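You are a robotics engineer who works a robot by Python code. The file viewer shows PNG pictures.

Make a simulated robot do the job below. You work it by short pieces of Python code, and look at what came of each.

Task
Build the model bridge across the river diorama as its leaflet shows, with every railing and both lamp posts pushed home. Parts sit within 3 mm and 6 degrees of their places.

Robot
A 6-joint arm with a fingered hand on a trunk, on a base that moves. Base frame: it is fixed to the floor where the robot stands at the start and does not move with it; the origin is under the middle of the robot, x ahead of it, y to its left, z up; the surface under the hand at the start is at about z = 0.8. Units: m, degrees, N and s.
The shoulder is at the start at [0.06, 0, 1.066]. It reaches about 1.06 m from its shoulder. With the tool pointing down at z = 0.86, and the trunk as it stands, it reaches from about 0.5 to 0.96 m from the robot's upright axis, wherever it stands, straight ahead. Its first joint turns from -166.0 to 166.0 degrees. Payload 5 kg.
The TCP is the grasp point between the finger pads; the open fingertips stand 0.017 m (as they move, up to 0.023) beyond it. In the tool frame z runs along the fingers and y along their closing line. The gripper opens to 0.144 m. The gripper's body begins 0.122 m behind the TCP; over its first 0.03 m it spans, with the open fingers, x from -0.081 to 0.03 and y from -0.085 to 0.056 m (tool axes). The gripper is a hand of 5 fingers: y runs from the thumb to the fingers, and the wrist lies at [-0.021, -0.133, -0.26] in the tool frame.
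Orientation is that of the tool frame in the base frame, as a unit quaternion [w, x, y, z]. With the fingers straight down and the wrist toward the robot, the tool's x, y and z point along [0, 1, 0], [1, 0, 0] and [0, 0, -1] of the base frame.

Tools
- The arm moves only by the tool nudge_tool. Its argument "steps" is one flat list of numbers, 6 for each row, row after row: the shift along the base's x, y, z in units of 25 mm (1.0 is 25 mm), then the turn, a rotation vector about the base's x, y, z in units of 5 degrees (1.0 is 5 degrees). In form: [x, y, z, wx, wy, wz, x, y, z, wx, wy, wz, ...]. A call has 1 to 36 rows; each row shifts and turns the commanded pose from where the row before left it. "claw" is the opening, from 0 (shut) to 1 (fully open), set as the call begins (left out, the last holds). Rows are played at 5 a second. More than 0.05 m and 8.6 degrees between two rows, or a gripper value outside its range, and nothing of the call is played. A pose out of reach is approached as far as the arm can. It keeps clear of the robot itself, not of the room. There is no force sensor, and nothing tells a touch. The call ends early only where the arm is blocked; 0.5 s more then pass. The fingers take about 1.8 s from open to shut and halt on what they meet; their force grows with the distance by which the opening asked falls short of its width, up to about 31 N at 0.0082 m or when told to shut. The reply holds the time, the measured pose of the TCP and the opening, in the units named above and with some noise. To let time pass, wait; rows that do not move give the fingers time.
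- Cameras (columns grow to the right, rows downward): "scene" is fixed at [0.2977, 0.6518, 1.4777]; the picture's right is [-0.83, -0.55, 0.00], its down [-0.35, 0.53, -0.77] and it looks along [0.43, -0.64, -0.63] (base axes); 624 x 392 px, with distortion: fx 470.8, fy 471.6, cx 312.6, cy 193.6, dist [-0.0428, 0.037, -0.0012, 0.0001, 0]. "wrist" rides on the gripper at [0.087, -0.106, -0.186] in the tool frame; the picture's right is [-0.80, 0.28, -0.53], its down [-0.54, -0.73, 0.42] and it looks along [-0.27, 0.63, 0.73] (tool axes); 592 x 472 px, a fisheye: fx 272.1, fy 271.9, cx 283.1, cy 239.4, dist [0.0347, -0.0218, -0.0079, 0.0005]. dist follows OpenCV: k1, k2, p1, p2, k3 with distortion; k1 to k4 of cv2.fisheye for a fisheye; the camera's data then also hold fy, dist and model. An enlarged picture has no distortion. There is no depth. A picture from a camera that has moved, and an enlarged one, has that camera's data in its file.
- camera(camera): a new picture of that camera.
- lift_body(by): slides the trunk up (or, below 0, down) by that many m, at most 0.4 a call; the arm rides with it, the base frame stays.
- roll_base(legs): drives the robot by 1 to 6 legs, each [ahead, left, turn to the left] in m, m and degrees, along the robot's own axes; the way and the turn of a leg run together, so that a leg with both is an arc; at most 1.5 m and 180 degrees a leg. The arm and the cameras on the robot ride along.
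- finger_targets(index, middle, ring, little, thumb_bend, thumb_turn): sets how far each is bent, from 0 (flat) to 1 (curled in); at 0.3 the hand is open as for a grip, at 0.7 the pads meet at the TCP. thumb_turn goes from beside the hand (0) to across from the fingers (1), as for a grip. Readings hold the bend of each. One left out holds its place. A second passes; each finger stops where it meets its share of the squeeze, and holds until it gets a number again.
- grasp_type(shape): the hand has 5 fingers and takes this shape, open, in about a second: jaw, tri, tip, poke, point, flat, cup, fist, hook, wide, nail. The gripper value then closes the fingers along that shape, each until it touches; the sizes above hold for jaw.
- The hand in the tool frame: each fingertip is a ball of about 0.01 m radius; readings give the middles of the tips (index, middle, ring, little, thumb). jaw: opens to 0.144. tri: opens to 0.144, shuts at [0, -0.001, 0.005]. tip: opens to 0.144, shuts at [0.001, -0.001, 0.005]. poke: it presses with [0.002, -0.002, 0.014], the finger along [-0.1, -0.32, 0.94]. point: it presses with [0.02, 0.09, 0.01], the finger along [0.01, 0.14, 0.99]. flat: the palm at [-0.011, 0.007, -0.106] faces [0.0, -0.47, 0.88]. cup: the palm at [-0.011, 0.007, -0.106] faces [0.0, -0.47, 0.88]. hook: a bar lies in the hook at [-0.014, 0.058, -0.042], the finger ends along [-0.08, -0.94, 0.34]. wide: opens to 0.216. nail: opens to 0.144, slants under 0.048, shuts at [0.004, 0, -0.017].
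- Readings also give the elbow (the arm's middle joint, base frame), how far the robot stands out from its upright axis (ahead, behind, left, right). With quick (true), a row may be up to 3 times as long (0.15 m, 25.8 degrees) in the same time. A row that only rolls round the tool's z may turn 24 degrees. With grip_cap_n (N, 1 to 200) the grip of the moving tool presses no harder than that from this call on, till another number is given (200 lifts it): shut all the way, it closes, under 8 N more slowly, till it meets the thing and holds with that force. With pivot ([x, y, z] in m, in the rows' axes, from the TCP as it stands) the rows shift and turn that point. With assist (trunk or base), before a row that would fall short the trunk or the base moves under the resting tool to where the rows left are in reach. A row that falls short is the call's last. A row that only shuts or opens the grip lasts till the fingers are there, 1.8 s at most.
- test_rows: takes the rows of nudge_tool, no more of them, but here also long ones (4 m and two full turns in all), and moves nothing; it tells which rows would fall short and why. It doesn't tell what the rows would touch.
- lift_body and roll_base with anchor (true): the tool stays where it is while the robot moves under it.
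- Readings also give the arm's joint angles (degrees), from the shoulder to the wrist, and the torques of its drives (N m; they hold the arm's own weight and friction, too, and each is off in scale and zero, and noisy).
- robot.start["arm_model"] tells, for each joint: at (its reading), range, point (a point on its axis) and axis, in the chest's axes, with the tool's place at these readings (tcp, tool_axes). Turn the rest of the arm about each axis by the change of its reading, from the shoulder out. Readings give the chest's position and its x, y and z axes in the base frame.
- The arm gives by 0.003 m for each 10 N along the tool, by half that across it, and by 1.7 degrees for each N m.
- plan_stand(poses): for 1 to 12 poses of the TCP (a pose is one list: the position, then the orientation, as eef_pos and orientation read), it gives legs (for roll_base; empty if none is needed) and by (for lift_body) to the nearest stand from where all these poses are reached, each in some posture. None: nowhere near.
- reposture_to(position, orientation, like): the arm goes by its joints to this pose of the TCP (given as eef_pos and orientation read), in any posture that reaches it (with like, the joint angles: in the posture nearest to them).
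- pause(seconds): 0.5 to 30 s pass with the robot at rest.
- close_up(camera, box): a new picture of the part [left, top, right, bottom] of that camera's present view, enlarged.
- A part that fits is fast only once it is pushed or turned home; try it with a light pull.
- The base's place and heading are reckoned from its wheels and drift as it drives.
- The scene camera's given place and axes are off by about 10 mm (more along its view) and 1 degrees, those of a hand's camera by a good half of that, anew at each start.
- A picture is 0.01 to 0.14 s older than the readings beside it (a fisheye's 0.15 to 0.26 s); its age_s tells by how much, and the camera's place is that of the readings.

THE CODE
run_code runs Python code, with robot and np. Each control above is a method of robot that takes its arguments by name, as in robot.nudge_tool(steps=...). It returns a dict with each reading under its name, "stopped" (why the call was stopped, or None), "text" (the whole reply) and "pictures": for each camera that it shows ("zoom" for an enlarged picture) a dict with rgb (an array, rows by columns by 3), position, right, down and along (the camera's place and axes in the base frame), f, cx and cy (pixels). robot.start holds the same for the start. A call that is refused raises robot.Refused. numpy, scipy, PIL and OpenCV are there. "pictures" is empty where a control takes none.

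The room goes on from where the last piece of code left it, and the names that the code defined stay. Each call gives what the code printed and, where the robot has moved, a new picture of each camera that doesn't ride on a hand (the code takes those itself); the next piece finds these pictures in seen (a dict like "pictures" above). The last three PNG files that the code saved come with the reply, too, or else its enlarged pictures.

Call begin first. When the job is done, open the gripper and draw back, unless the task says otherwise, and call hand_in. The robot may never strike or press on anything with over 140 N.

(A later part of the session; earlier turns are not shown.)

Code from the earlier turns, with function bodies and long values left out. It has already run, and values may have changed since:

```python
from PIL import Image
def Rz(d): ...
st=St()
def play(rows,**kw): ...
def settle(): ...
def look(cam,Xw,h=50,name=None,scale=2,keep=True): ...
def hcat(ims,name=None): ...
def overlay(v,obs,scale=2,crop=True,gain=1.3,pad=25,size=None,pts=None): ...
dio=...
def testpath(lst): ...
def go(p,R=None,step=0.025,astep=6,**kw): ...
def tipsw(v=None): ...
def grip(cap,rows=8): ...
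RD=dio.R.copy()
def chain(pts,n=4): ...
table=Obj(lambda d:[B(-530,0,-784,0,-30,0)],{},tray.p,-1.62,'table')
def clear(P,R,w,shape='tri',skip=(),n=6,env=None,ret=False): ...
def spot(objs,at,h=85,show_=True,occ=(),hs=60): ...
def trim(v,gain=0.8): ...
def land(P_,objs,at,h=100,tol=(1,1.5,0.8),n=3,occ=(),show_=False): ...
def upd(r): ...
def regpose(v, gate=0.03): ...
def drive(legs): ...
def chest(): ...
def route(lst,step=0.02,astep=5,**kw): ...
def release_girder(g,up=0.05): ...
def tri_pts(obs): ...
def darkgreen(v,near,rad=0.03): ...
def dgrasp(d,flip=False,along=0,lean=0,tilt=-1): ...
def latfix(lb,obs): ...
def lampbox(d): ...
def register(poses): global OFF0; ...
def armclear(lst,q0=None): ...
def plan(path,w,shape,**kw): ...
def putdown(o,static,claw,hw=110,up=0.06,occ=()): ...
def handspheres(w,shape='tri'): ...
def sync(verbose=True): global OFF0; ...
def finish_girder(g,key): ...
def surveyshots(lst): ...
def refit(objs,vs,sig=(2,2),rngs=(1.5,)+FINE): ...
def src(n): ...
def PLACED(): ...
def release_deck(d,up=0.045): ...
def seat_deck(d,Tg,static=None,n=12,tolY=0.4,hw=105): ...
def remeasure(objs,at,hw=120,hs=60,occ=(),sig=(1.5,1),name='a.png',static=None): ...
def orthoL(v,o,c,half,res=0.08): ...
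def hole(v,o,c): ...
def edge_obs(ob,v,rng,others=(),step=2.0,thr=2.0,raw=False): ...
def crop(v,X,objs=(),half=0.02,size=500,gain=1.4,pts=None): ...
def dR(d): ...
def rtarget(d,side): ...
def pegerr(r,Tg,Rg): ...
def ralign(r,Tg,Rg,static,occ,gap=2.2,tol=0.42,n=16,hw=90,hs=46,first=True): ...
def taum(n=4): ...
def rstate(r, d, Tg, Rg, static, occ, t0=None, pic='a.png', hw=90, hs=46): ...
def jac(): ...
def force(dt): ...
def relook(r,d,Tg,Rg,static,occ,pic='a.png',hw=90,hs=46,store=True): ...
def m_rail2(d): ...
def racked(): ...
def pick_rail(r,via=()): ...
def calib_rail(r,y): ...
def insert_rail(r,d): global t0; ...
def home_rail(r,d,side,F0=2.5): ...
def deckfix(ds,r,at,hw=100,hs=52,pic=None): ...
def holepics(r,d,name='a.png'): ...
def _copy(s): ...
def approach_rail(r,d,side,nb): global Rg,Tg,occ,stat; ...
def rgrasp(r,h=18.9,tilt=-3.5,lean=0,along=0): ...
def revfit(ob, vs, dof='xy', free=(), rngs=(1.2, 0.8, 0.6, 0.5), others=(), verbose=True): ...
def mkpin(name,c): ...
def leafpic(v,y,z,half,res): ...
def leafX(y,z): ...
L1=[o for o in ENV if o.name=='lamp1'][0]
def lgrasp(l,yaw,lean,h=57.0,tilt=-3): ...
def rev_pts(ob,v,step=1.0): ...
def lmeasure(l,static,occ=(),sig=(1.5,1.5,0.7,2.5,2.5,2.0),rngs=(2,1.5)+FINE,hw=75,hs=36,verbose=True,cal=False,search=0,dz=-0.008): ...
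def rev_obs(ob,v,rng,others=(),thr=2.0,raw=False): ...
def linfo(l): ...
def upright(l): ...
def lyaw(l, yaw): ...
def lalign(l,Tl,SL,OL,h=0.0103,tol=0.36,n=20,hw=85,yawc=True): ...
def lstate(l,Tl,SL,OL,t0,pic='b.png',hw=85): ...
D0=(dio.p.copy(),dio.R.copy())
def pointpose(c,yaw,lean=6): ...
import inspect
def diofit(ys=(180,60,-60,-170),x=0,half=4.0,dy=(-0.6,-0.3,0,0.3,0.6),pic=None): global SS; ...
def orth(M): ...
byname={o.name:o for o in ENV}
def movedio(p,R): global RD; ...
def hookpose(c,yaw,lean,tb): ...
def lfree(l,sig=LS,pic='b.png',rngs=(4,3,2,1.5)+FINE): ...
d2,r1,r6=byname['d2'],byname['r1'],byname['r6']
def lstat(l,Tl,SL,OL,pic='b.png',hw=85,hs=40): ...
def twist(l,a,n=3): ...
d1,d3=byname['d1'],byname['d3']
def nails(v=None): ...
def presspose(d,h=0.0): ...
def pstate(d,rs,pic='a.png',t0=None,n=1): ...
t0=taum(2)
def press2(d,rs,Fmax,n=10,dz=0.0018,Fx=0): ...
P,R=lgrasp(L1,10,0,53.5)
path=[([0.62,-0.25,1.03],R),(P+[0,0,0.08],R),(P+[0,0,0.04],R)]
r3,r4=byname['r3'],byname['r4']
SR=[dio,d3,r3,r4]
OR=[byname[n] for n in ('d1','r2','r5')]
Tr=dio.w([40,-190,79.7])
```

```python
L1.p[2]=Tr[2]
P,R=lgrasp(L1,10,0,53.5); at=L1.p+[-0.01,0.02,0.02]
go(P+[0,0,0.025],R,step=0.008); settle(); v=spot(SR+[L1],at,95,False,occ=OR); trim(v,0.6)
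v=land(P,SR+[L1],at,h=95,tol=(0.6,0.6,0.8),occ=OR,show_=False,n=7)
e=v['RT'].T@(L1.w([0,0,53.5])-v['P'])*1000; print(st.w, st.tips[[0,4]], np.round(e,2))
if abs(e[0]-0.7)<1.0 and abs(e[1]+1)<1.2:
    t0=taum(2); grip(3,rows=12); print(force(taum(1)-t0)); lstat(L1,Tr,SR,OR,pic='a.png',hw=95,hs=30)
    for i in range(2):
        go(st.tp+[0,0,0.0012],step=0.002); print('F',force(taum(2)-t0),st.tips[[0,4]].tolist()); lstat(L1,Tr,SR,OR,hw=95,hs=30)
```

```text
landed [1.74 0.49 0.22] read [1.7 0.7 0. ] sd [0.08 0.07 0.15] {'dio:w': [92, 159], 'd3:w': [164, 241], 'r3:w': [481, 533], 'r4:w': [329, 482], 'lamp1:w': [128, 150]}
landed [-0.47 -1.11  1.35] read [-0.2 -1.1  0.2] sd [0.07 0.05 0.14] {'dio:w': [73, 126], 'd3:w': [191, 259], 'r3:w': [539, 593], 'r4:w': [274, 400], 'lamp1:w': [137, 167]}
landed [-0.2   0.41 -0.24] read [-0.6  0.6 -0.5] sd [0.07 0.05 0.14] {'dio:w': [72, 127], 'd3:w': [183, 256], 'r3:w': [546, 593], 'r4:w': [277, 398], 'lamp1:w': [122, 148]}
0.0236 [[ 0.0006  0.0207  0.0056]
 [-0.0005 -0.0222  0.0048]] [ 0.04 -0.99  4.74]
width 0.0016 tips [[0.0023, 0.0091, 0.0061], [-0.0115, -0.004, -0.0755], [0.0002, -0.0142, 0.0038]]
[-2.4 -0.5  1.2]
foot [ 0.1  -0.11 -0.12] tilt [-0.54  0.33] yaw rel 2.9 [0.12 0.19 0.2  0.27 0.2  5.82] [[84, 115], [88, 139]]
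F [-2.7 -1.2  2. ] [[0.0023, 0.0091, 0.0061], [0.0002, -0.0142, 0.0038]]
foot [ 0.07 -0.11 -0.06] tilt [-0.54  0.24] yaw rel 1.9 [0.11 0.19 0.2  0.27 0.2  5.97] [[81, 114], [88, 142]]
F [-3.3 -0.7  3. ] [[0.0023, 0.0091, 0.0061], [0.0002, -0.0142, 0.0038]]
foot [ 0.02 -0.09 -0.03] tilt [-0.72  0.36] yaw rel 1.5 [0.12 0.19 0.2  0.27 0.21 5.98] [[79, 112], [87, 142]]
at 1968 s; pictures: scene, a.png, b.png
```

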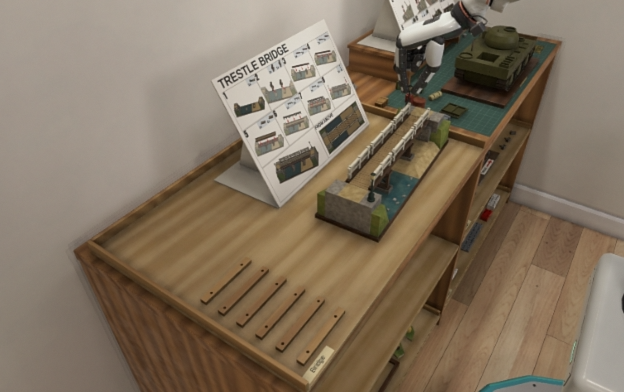

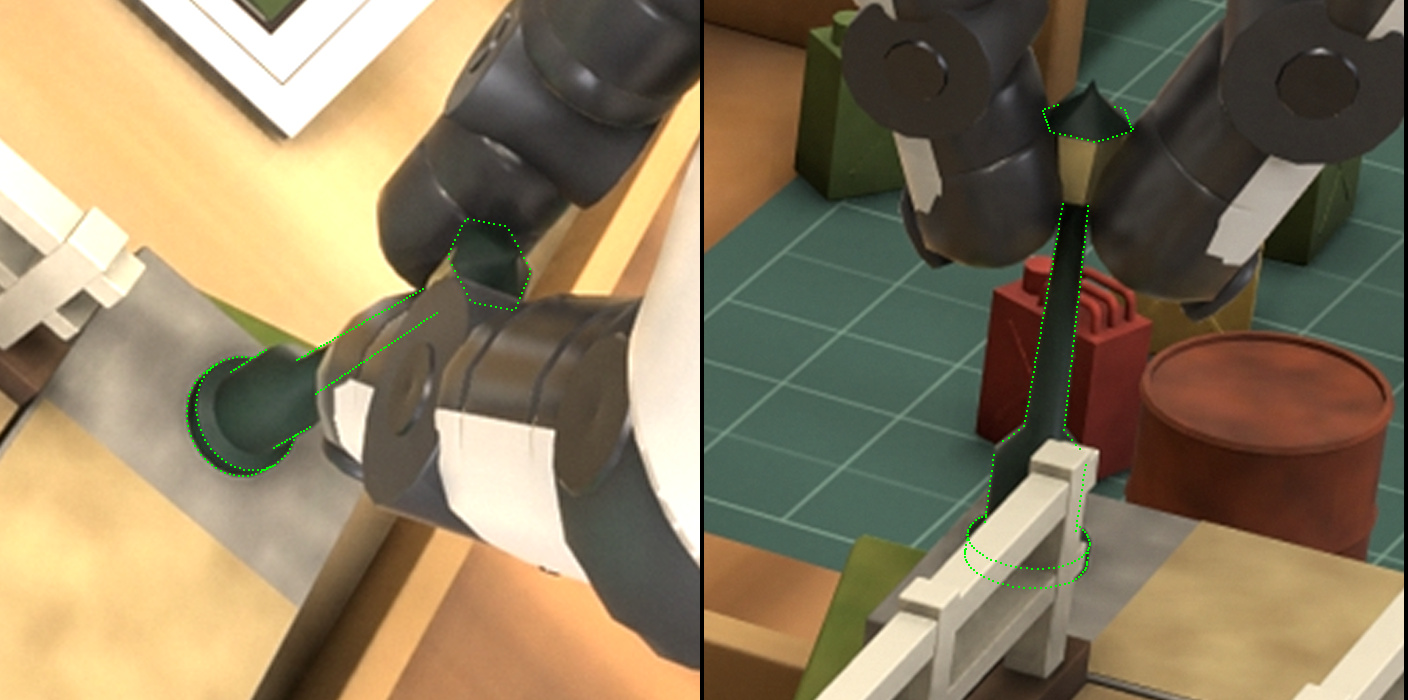

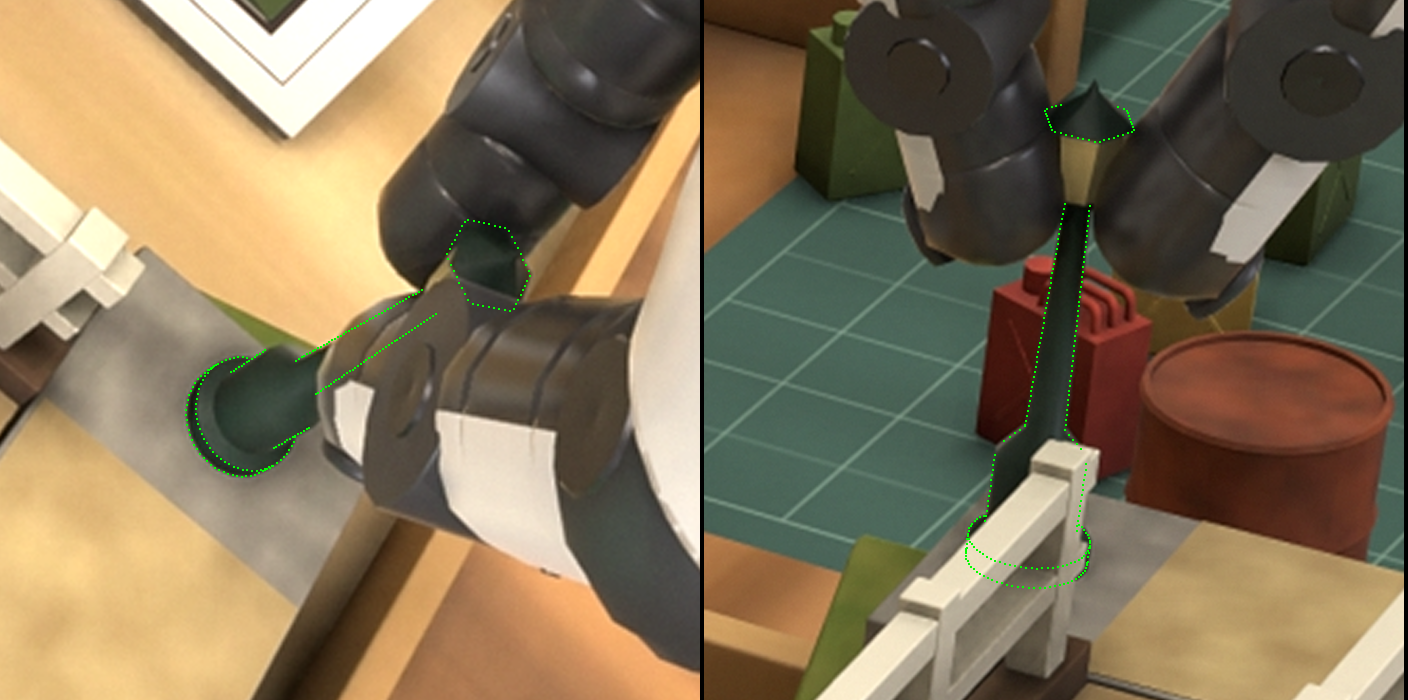

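```python
go(st.tp+[0.0005,0,-0.0024],step=0.002)
play([[0]*6]*4,claw=0.08); play([[0]*6]*5,claw=0.22); settle(); print(st.w)
go(st.tp+[0,0,0.014],step=0.004); go(st.tp+[0,0,0.04],step=0.01); settle(); lstat(L1,Tr,SR,OR,hw=95,hs=30)
go(st.tp+[-0.03,0,0.04],step=0.015)
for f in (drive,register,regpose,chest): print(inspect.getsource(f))
r=robot.pause(seconds=0.5); print(r['text'])
```

```text
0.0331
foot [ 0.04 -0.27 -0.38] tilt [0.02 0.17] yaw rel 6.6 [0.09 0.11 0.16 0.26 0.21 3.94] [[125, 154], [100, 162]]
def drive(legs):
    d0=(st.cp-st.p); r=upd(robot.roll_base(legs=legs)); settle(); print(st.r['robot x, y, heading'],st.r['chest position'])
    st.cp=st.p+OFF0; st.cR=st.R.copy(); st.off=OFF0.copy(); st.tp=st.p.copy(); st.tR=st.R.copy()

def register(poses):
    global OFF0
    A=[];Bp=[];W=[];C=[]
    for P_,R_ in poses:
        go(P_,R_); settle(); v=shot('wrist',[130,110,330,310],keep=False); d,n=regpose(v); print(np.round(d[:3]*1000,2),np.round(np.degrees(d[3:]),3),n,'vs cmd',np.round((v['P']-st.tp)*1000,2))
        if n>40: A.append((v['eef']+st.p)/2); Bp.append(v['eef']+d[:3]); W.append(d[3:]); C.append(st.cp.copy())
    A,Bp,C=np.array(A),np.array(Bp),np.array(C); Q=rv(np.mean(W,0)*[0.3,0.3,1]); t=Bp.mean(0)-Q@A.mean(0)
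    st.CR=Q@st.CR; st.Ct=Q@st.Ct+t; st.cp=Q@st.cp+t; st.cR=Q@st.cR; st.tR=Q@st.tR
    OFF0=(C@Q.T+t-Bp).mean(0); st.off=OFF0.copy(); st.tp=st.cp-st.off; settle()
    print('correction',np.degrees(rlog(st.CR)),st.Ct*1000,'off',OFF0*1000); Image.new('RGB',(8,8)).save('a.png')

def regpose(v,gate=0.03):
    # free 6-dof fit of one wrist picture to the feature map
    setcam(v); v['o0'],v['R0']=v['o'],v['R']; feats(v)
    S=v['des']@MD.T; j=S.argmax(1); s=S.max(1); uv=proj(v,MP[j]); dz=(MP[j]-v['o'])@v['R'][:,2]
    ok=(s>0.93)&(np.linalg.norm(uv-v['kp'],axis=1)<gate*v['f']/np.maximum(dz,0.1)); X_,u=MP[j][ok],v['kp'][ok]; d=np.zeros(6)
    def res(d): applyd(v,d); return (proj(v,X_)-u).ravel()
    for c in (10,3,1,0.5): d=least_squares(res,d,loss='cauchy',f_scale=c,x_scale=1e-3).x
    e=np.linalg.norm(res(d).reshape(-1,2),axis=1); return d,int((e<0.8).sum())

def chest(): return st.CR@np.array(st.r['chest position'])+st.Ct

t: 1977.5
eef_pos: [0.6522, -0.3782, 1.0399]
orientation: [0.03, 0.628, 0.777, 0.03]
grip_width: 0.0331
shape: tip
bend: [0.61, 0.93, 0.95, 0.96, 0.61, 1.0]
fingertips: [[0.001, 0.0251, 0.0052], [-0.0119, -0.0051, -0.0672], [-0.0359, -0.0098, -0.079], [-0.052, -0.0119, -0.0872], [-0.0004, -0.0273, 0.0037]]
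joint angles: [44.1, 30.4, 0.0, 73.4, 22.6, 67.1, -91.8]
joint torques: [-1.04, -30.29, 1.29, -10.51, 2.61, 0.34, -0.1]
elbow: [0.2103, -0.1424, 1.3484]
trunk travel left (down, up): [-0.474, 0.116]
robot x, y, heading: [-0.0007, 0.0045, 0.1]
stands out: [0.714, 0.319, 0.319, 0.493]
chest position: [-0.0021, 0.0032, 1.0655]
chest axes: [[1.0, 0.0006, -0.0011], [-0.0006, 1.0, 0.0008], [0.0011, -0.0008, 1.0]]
at 1977 s; pictures: scene, b.png
```

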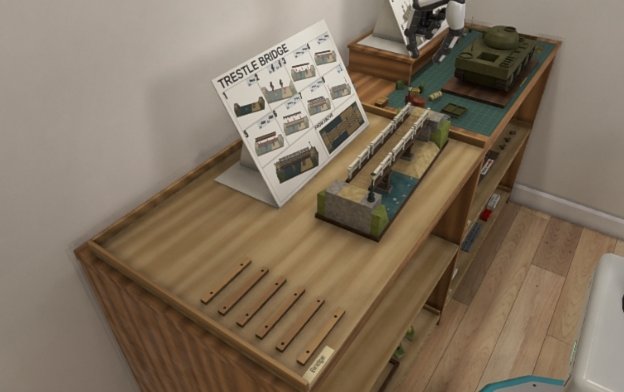

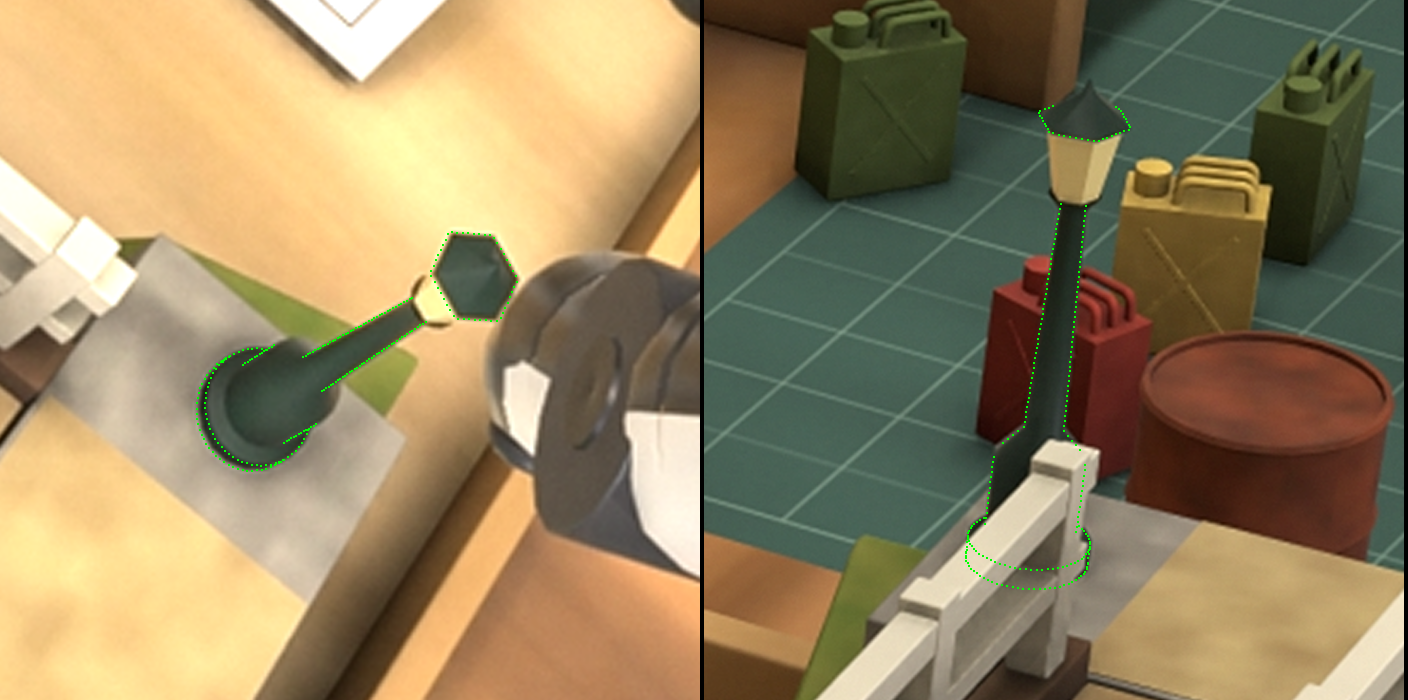

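```python
go([0.60,-0.40,1.06],step=0.02); r=upd(robot.grasp_type(shape='point')); print(st.r['bend'],st.tips.tolist())
r=upd(robot.finger_targets(thumb_bend=0.1,thumb_turn=1.0)); settle(); print(st.r['bend'],st.tips.tolist())
v=look('scene',st.p+[0,0,0.05],90,keep=False); Image.fromarray(v['rgb']).resize((1248,784),Image.LANCZOS).save('a.png')
```

```text
[0.27, 0.99, 0.97, 0.96, 0.99, 0.59] [[0.0204, 0.0912, -0.0013], [-0.0139, -0.0101, -0.0788], [-0.0352, -0.0152, -0.0806], [-0.0523, -0.0156, -0.0878], [0.0264, 0.0474, -0.0376]]
[0.28, 1.0, 1.0, 0.99, 0.89, 0.89] [[0.0205, 0.0892, -0.0003], [-0.0143, -0.0094, -0.0818], [-0.0352, -0.0134, -0.0885], [-0.0517, -0.015, -0.0925], [0.0236, 0.0225, -0.0147]]
at 1982 s; pictures: scene, a.png
```

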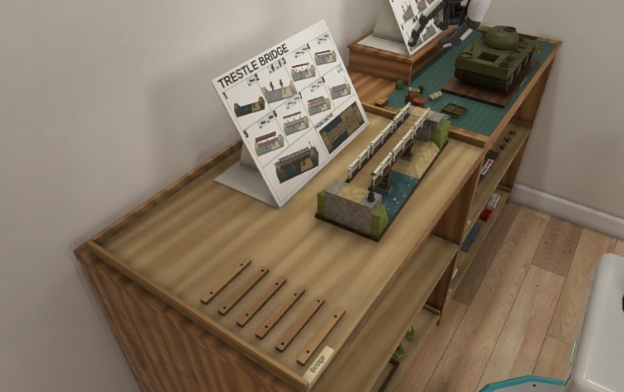

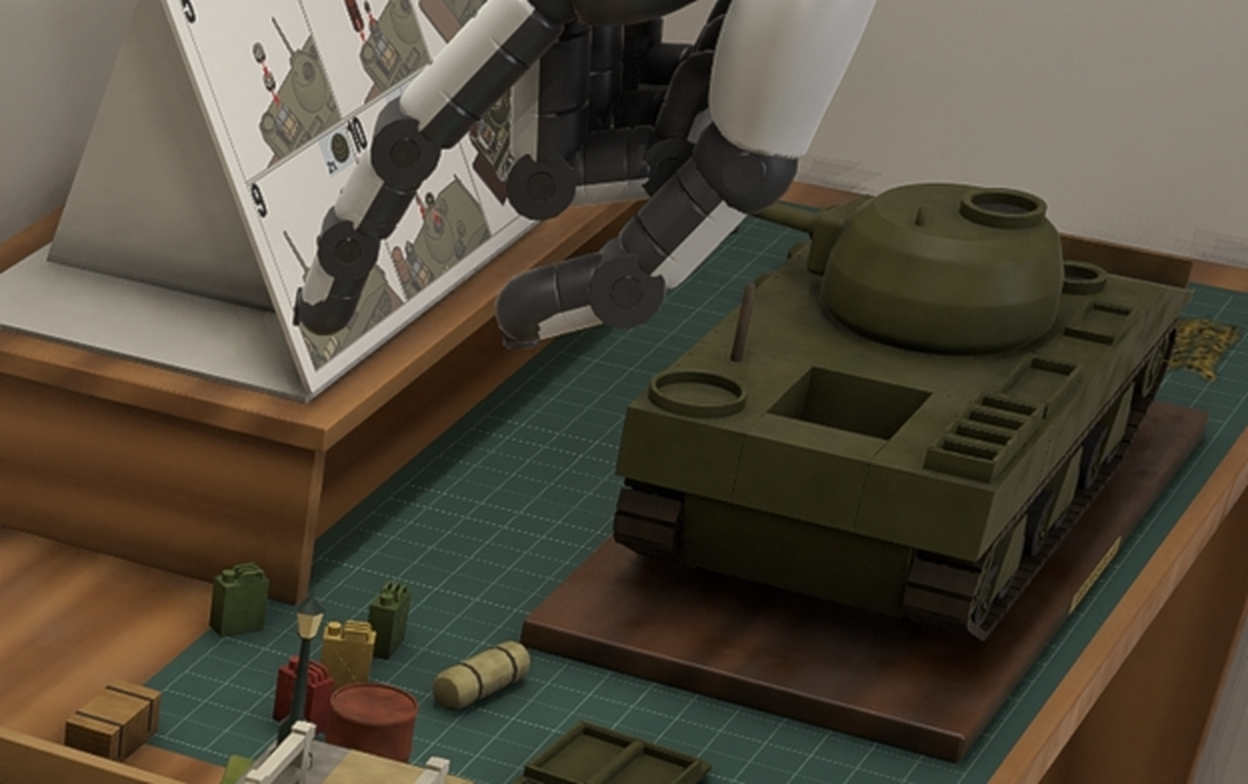

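```python
play([[0]*6]*2,grip_cap_n=200); print(st.r['bend'])
for i in range(2):
    r=upd(robot.finger_targets(thumb_bend=0.1,thumb_turn=1.0)); settle(); print(st.r['bend'],st.tips.tolist())
v=look('scene',st.p+[0,0,0.05],90,keep=False); Image.fromarray(v['rgb']).resize((1248,784),Image.LANCZOS).save('a.png')
```

```text
[0.28, 1.0, 1.0, 0.99, 0.34, 0.96]
[0.28, 1.0, 1.0, 0.99, 0.16, 0.96] [[0.0205, 0.0892, -0.0003], [-0.0143, -0.0094, -0.0818], [-0.0352, -0.0134, -0.0885], [-0.0532, -0.0153, -0.0931], [0.0016, -0.1059, -0.0059]]
[0.28, 1.0, 1.0, 0.99, 0.16, 0.96] [[0.0205, 0.0892, -0.0003], [-0.0143, -0.0094, -0.0818], [-0.0352, -0.0134, -0.0885], [-0.0532, -0.0153, -0.0931], [0.0016, -0.1059, -0.0059]]
at 1987 s; pictures: scene, a.png
```

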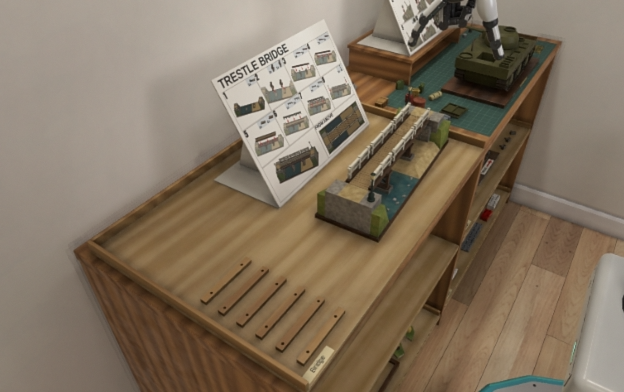

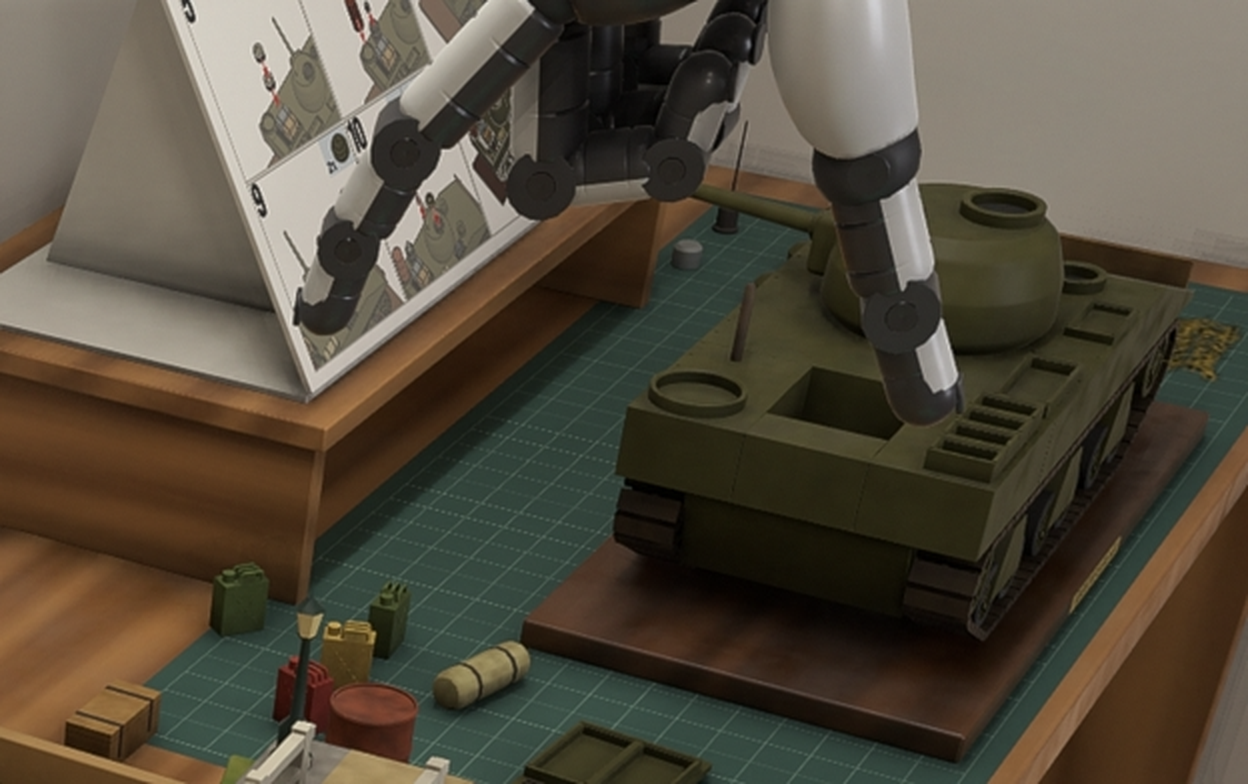

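```python
_hs1=handspheres
def handspheres(w,shape='tri'):
    if shape!='point2': return _hs1(w,shape)
    S=_hs1(w,'point'); S['thumb']=np.array(chain([(1.6,-106,-6,14),(2,-92,-32,13),(2,-74,-72,16),(2,-50,-110,22),(0,-38,-135,20)],6))/1000
    return S
E=diofit(half=3,dy=(-0.2,0,0.2))
c=dio.w([72+10.3+6,-196,48])
for yaw in (20,25,30,35):
    for lean in (-15,-10,-5):
        P,R=pointpose(c,yaw,lean)
        print(yaw,lean,np.round(P,3),clear(P,R,0.02,'point2',skip=[table],n=4),np.round(P+R@[0.0016,-0.106,-0.006],3),testpath([(P+[0,0,0.14],R),(P,R)])[:18])
```

```text
ends off [[2.4, 0.09], [11.37, 0.24]] yaw 1.28 (1055, 1332)
20 -15 [ 0.655 -0.432  0.879] [(6.3, 'index', 'diox'), (23.1, 'palm', 'lamp1'), (25.8, 'index', 'dio'), (47.8, 'index', 'tray')] [ 0.559 -0.465  0.912] every row is in re
20 -10 [ 0.653 -0.433  0.871] [(5.6, 'index', 'diox'), (18.3, 'palm', 'lamp1'), (22.9, 'index', 'dio'), (47.8, 'index', 'tray')] [ 0.555 -0.467  0.896] every row is in re
20 -5 [ 0.652 -0.433  0.864] [(4.8, 'index', 'diox'), (14.4, 'index', 'lamp1'), (19.9, 'index', 'dio'), (43.7, 'thumb', 'tray')] [ 0.553 -0.468  0.879] every row is in re
25 -15 [ 0.659 -0.439  0.879] [(6.4, 'index', 'diox'), (24.8, 'palm', 'lamp1'), (26.1, 'index', 'dio'), (47.8, 'index', 'tray')] [ 0.567 -0.48   0.912] would fall short: 
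25 -10 [ 0.658 -0.439  0.871] [(5.7, 'index', 'diox'), (20.5, 'palm', 'lamp1'), (23.4, 'index', 'dio'), (47.8, 'index', 'tray')] [ 0.563 -0.481  0.896] every row is in re
25 -5 [ 0.657 -0.44   0.864] [(4.9, 'index', 'diox'), (17.3, 'index', 'lamp1'), (20.4, 'index', 'dio'), (47.9, 'index', 'tray')] [ 0.561 -0.483  0.879] every row is in re
30 -15 [ 0.664 -0.444  0.879] [(6.5, 'index', 'diox'), (26.4, 'index', 'dio'), (26.4, 'palm', 'lamp1'), (47.8, 'index', 'tray')] [ 0.576 -0.493  0.912] would fall short: 
30 -10 [ 0.663 -0.445  0.871] [(5.8, 'index', 'diox'), (22.8, 'palm', 'lamp1'), (23.8, 'index', 'dio'), (47.9, 'index', 'tray')] [ 0.572 -0.495  0.896] would fall short: 
30 -5 [ 0.662 -0.446  0.864] [(5.1, 'index', 'diox'), (20.1, 'index', 'lamp1'), (21.0, 'index', 'dio'), (47.9, 'index', 'tray')] [ 0.57  -0.497  0.879] every row is in re
35 -15 [ 0.67  -0.45   0.879] [(6.5, 'index', 'diox'), (26.6, 'index', 'dio'), (28.1, 'palm', 'lamp1'), (47.9, 'index', 'tray')] [ 0.586 -0.506  0.912] would fall short: 
35 -10 [ 0.668 -0.451  0.871] [(5.9, 'index', 'diox'), (24.3, 'index', 'dio'), (25.1, 'palm', 'lamp1'), (47.9, 'index', 'tray')] [ 0.583 -0.509  0.896] would fall short: 
35 -5 [ 0.667 -0.451  0.864] [(5.2, 'index', 'diox'), (21.6, 'index', 'dio'), (22.6, 'index', 'lamp1'), (47.9, 'index', 'tray')] [ 0.58  -0.51   0.879] would fall short:
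at 1987 s; pictures: scene, 3473_zoom.png, 3474_zoom.png, 3475_zoom.png
```

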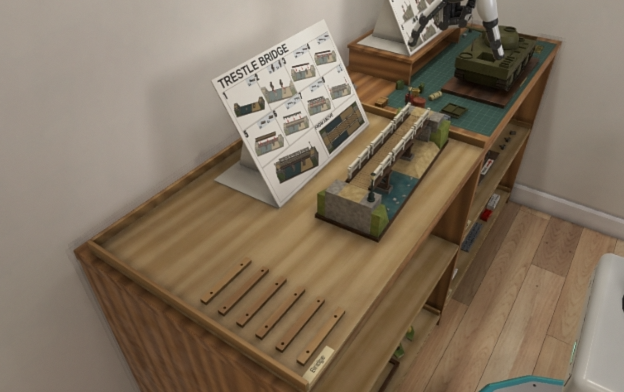

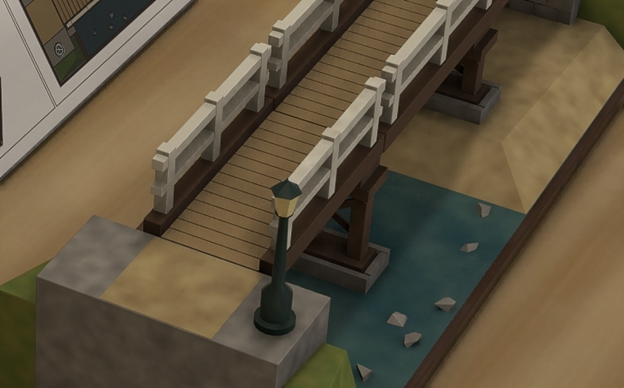

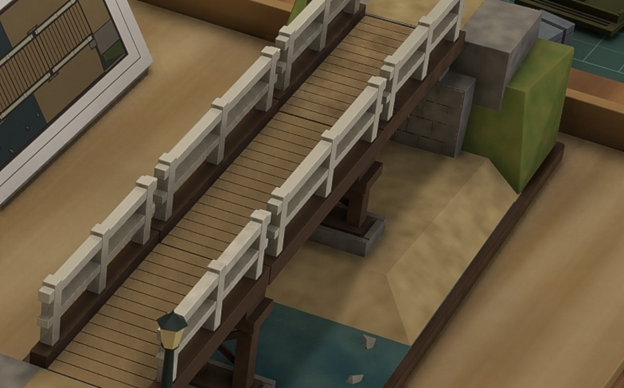

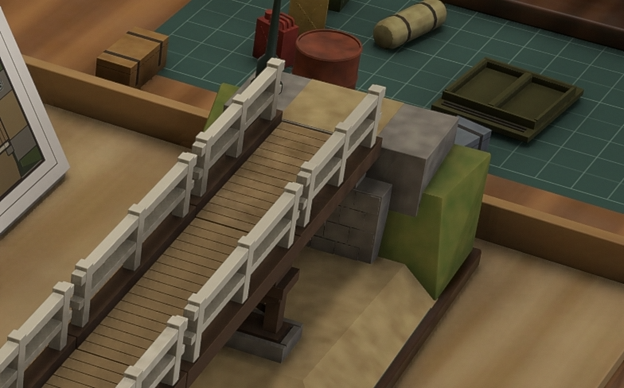

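```python
sync(); c=dio.w([72+10.3+6,-197,48]); P,R=pointpose(c,24,-8)
path=[([0.63,-0.42,1.04],R),(P+[0,0,0.13],R),(P+[0,0,0.05],R)]
if plan(path+[(P,R)],0.02,'point2'):
    route(path,step=0.015,astep=3); settle()
    v=spot([dio,d3,r3,r4,L1],dio.w([20,-170,80]),110,True,occ=OR,hs=70); print(np.round((tipsw(v)[0]-dio.p)@RD*1000,1))
```

```text
sync: cmd - my target [-1.6  0.1 -0.9]
hand [(63.7, 'index', 'lamp1'), (41.9, 'index', 'lamp1'), (27.2, 'index', 'lamp1'), (5.4, 'index', 'diox')]
arm [((354, 'leaflet'), 0.0, [44, 45, 46, -1, 94, -99]), ((316, 'leaflet'), 0.0, [44, 55, 36, -1, 95, -99]), ((278, 'leaflet'), 0.0, [44, 55, 47, 5, 82, -99]), ((254, 'leaflet'), 0.0, [44, 57, 50, 8, 76, -100])]
every row is in reach
landed [1.67 1.27 1.07] read [1.6 0.7 1.6] sd [0.1  0.05 0.17] {'dio:w': [128, 287], 'd3:w': [231, 335], 'r3:w': [542, 596], 'r4:w': [366, 535], 'lamp1:w': [134, 164]}
[  88.9 -192.4  101.8]
at 1992 s; pictures: scene, a.png
```

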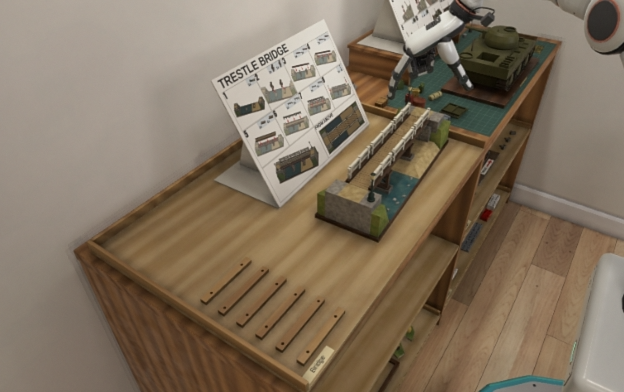

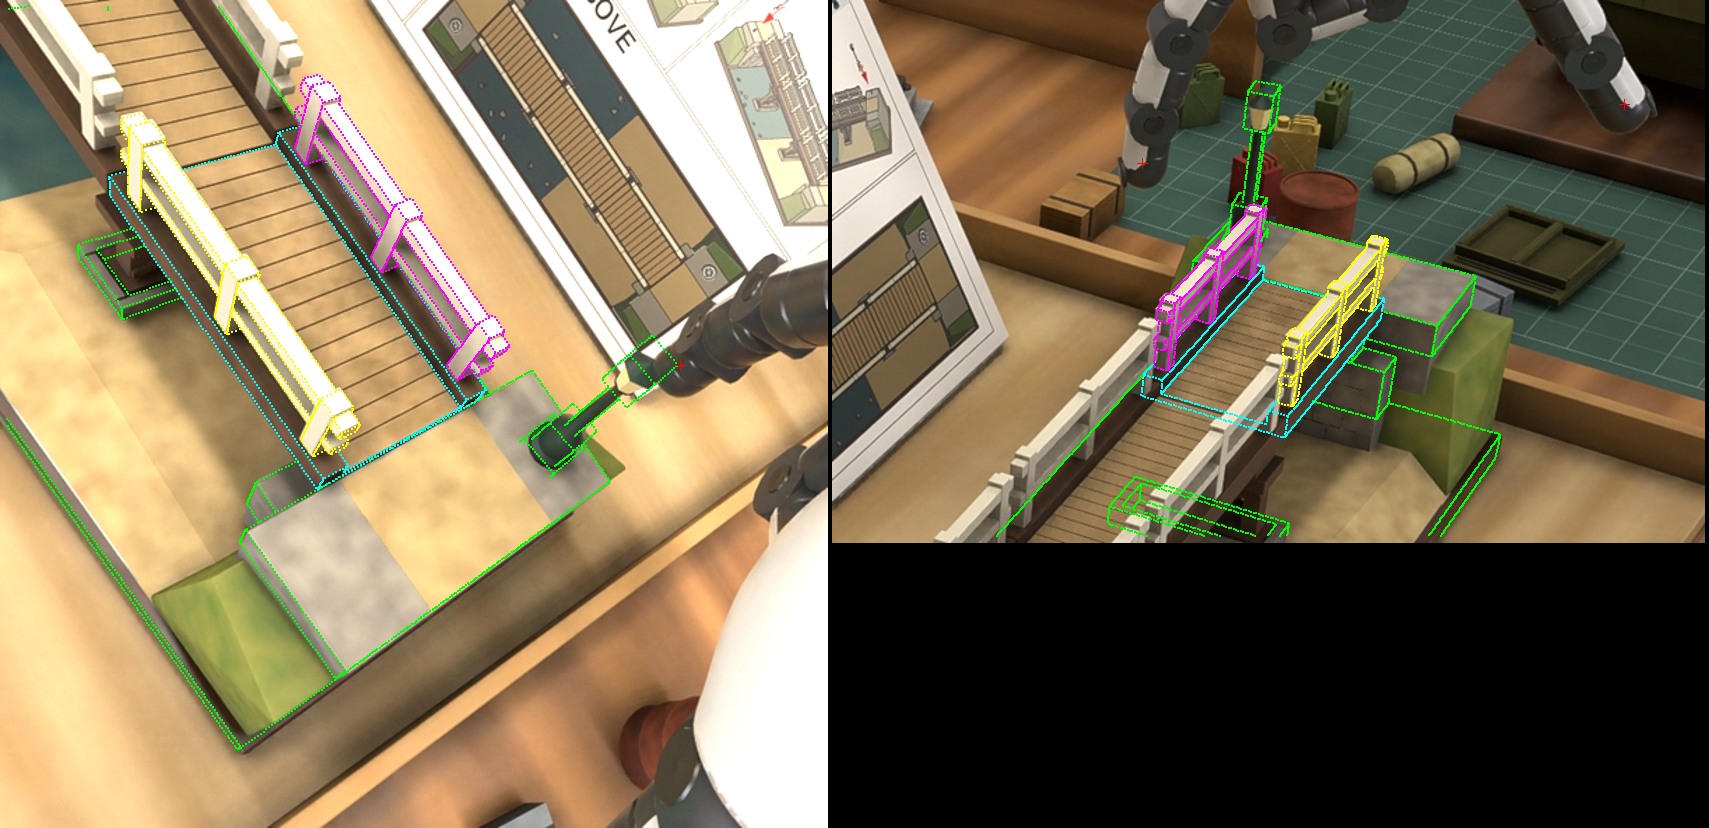

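```python
def tipdio(v): return np.round((tipsw(v)[0]-dio.p)@RD*1000,1)
go(st.tp+[0,-0.004,-0.028],step=0.008); settle(); t0=taum(2)
go(st.tp+[0,0,-0.025],step=0.006); settle(); print(force(taum(2)-t0))
v=spot([dio,d3,r3,r4,L1],dio.w([20,-170,80]),110,True,occ=OR,hs=70); print(tipdio(v), clear(v['P'],v['RT'],0.02,'point2',n=4))
```

```text
[-0.2 -0.   0.2]
landed [1.47 1.07 0.72] read [1.3 0.5 1.5] sd [0.1  0.05 0.13] {'dio:w': [121, 211], 'd3:w': [217, 336], 'r3:w': [558, 604], 'r4:w': [395, 536], 'lamp1:w': [141, 166]}
[  88.5 -196.5   48.6] [(4.8, 'index', 'diox'), (19.0, 'index', 'lamp1'), (21.0, 'index', 'dio'), (38.0, 'index', 'table')]
at 1998 s; pictures: scene, a.png
```

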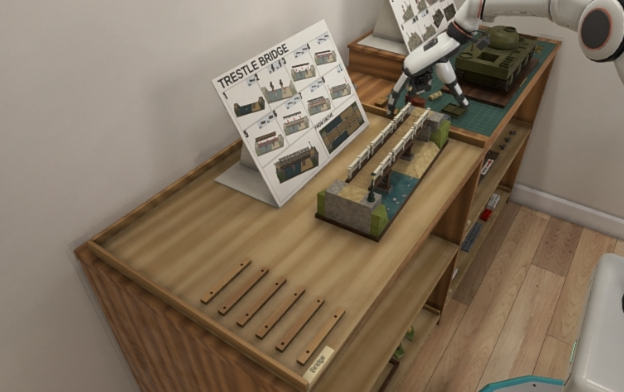

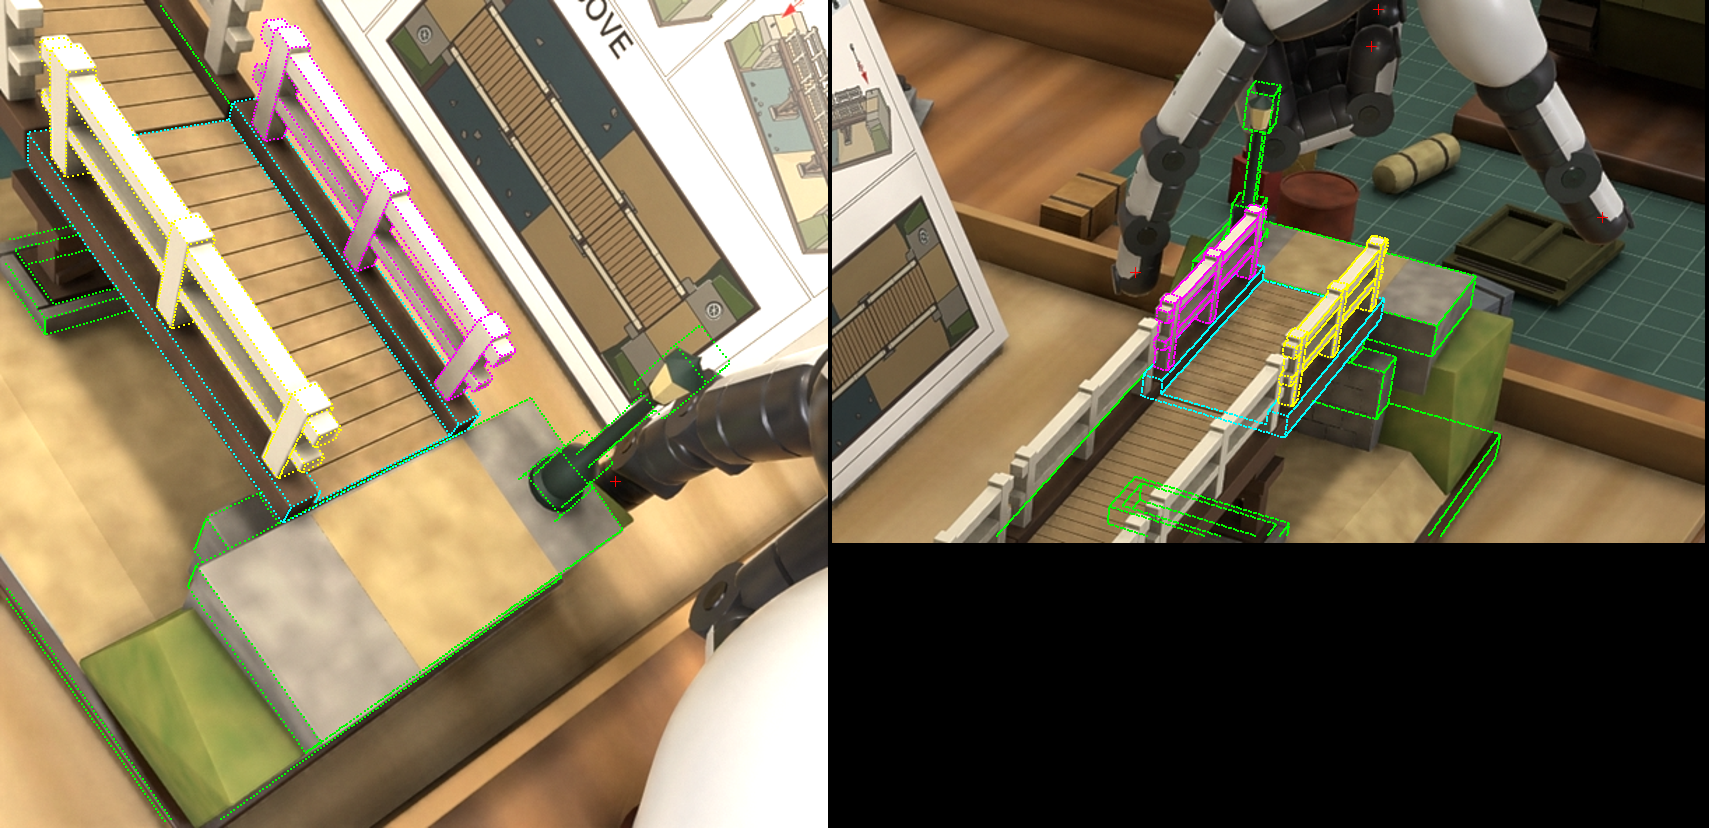

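```python
t0=taum(2)
def hookstep(dx,dy=0):
    go(st.tp+[dx/1000,dy/1000,0],step=0.001); F=force(taum(2)-t0); T=np.round((tipsw()[0]-dio.p)@RD*1000,1); print('F',F,'tip',T); return F,T
for dx in (-6,-2.5,-2.5,-2.5):
    F,T=hookstep(dx)
    if F[0]<-3 or T[0]<76: break
E=diofit(half=4,dy=(-0.6,-0.3,0),pic='a.png')
```

```text
F [ 0.1  0.2 -0.5] tip [  82.6 -196.2   47.9]
F [-0.4  0.1 -0.2] tip [  79.4 -198.3   47.3]
F [-1.8 -0.7 -0.8] tip [  81.1 -197.7   48. ]
F [-3.7 -0.4  0.5] tip [  79.8 -197.9   48.7]
ends off [[2.37, 0.08], [11.26, 0.23]] yaw 1.27 (1086, 1311)
at 2007 s; pictures: scene, a.png
```

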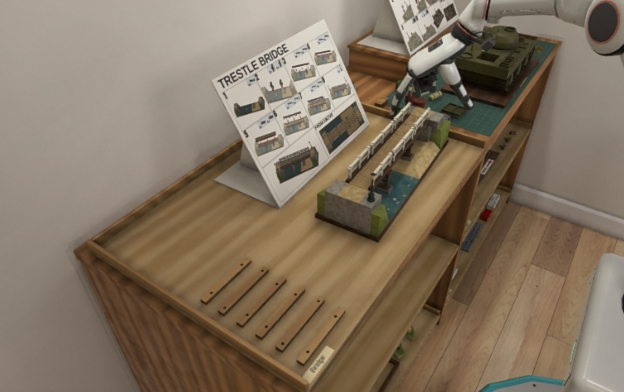

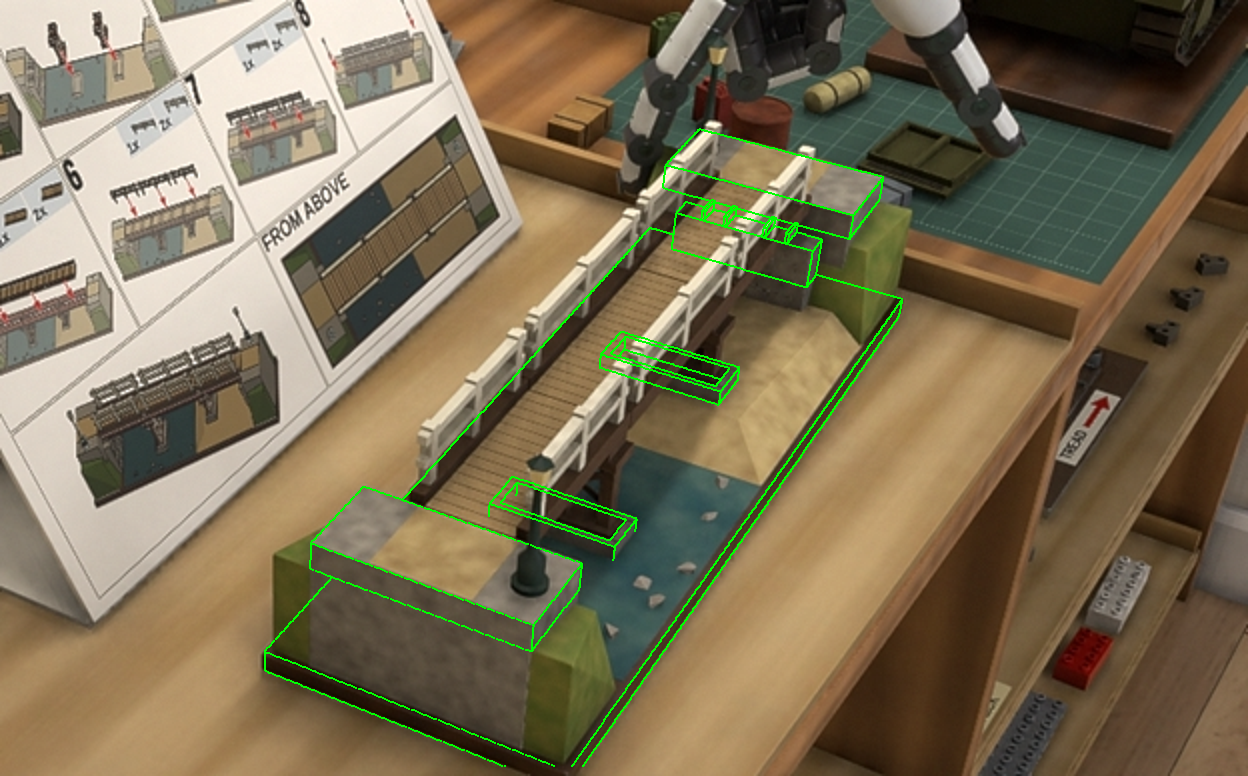

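```python
for dx in (-2.5,-2.5):
    F,T=hookstep(dx)
    if F[0]<-8: break
E=diofit(half=4,dy=(-0.9,-0.6,-0.3,0)); print(clear(st.p,st.R,0.02,'point2',n=3), st.tips[0])
v=look('wrist',dio.w([45,-190,100]),70,keep=False); s=look('scene',dio.w([50,-190,100]),45,keep=False); hcat([overlay(w,[L1],crop=False,scale=1.3) for w in (v,s)],'a.png')
```

```text
F [-0.9  0.3 -0.8] tip [  73.7 -198.8   47.7]
F [-0.7  0.3 -1.6] tip [  72.3 -199.2   47.9]
ends off [[5.37, 0.89], [6.25, 0.9]] yaw 0.12 (816, 1196)
[(-7.9, 'index', 'diox'), (8.3, 'index', 'dio'), (12.0, 'index', 'lamp1')] [0.0184 0.0905 0.0004]
at 2011 s; pictures: scene, a.png
```

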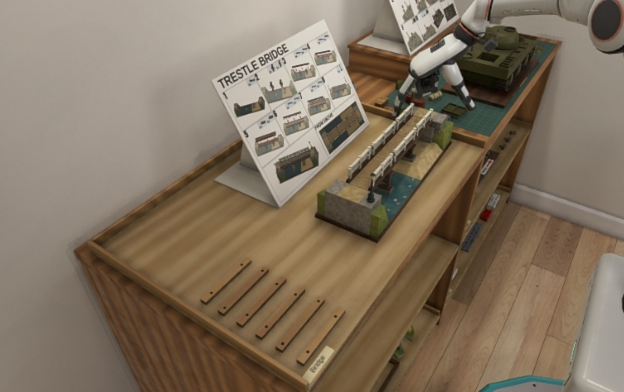

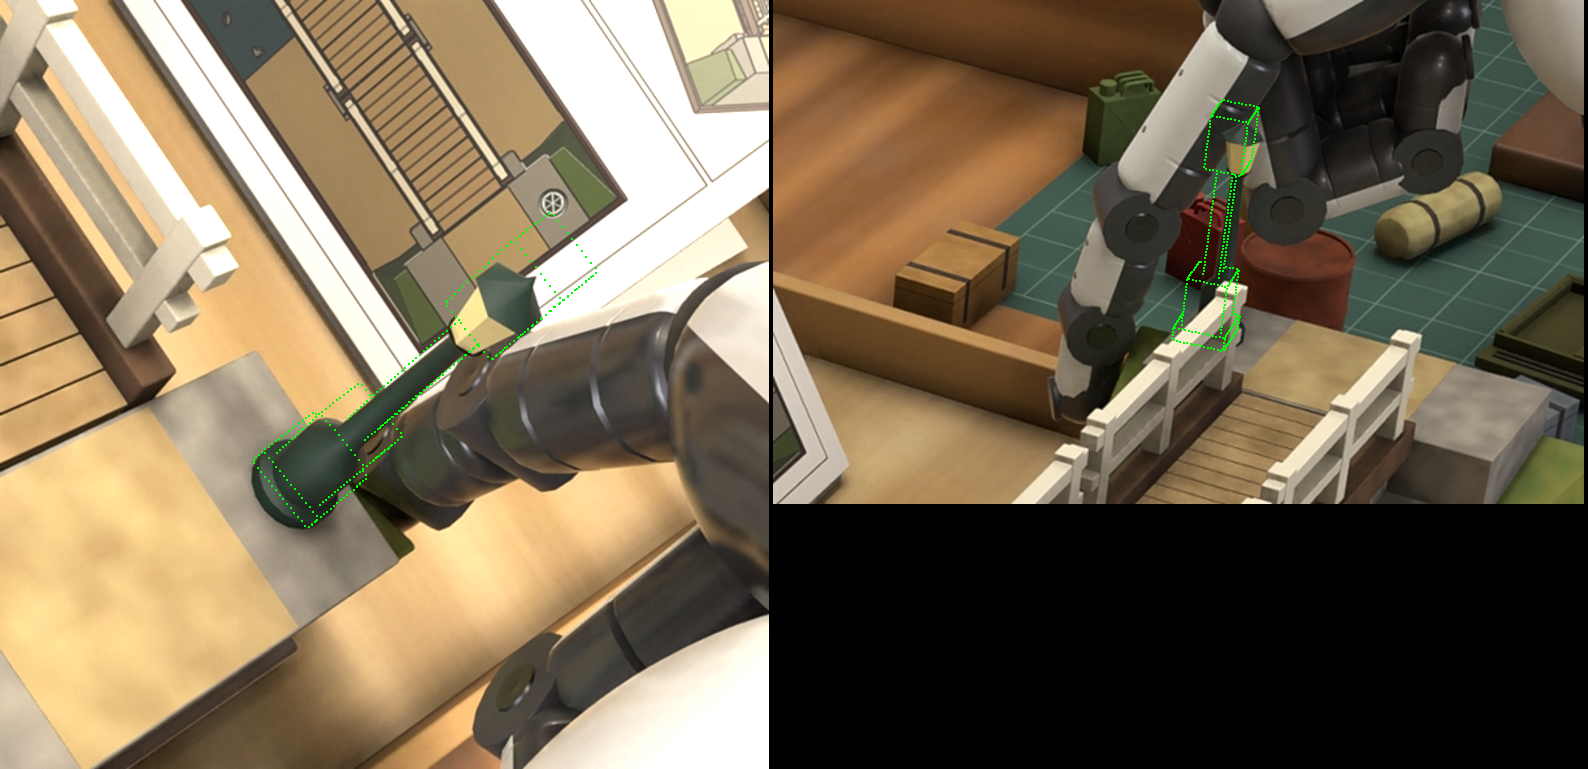

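```python
movedio(D0[0]+[0.003,0,0],Rz(0.32+0.1))
E=diofit(half=3,dy=(-0.4,-0.2,0,0.2,0.4),pic='a.png'); print(np.round((tipsw()[0]-dio.p)@RD*1000,1), clear(st.p,st.R,0.02,'point2',n=3))
```

```text
ends off [[2.54, 0.87], [2.83, 0.87]] yaw 0.04 (1028, 1225)
[  80.7 -198.4   47.9] [(-4.8, 'index', 'diox'), (11.6, 'index', 'dio'), (13.9, 'index', 'lamp1')]
at 2011 s; pictures: a.png
```

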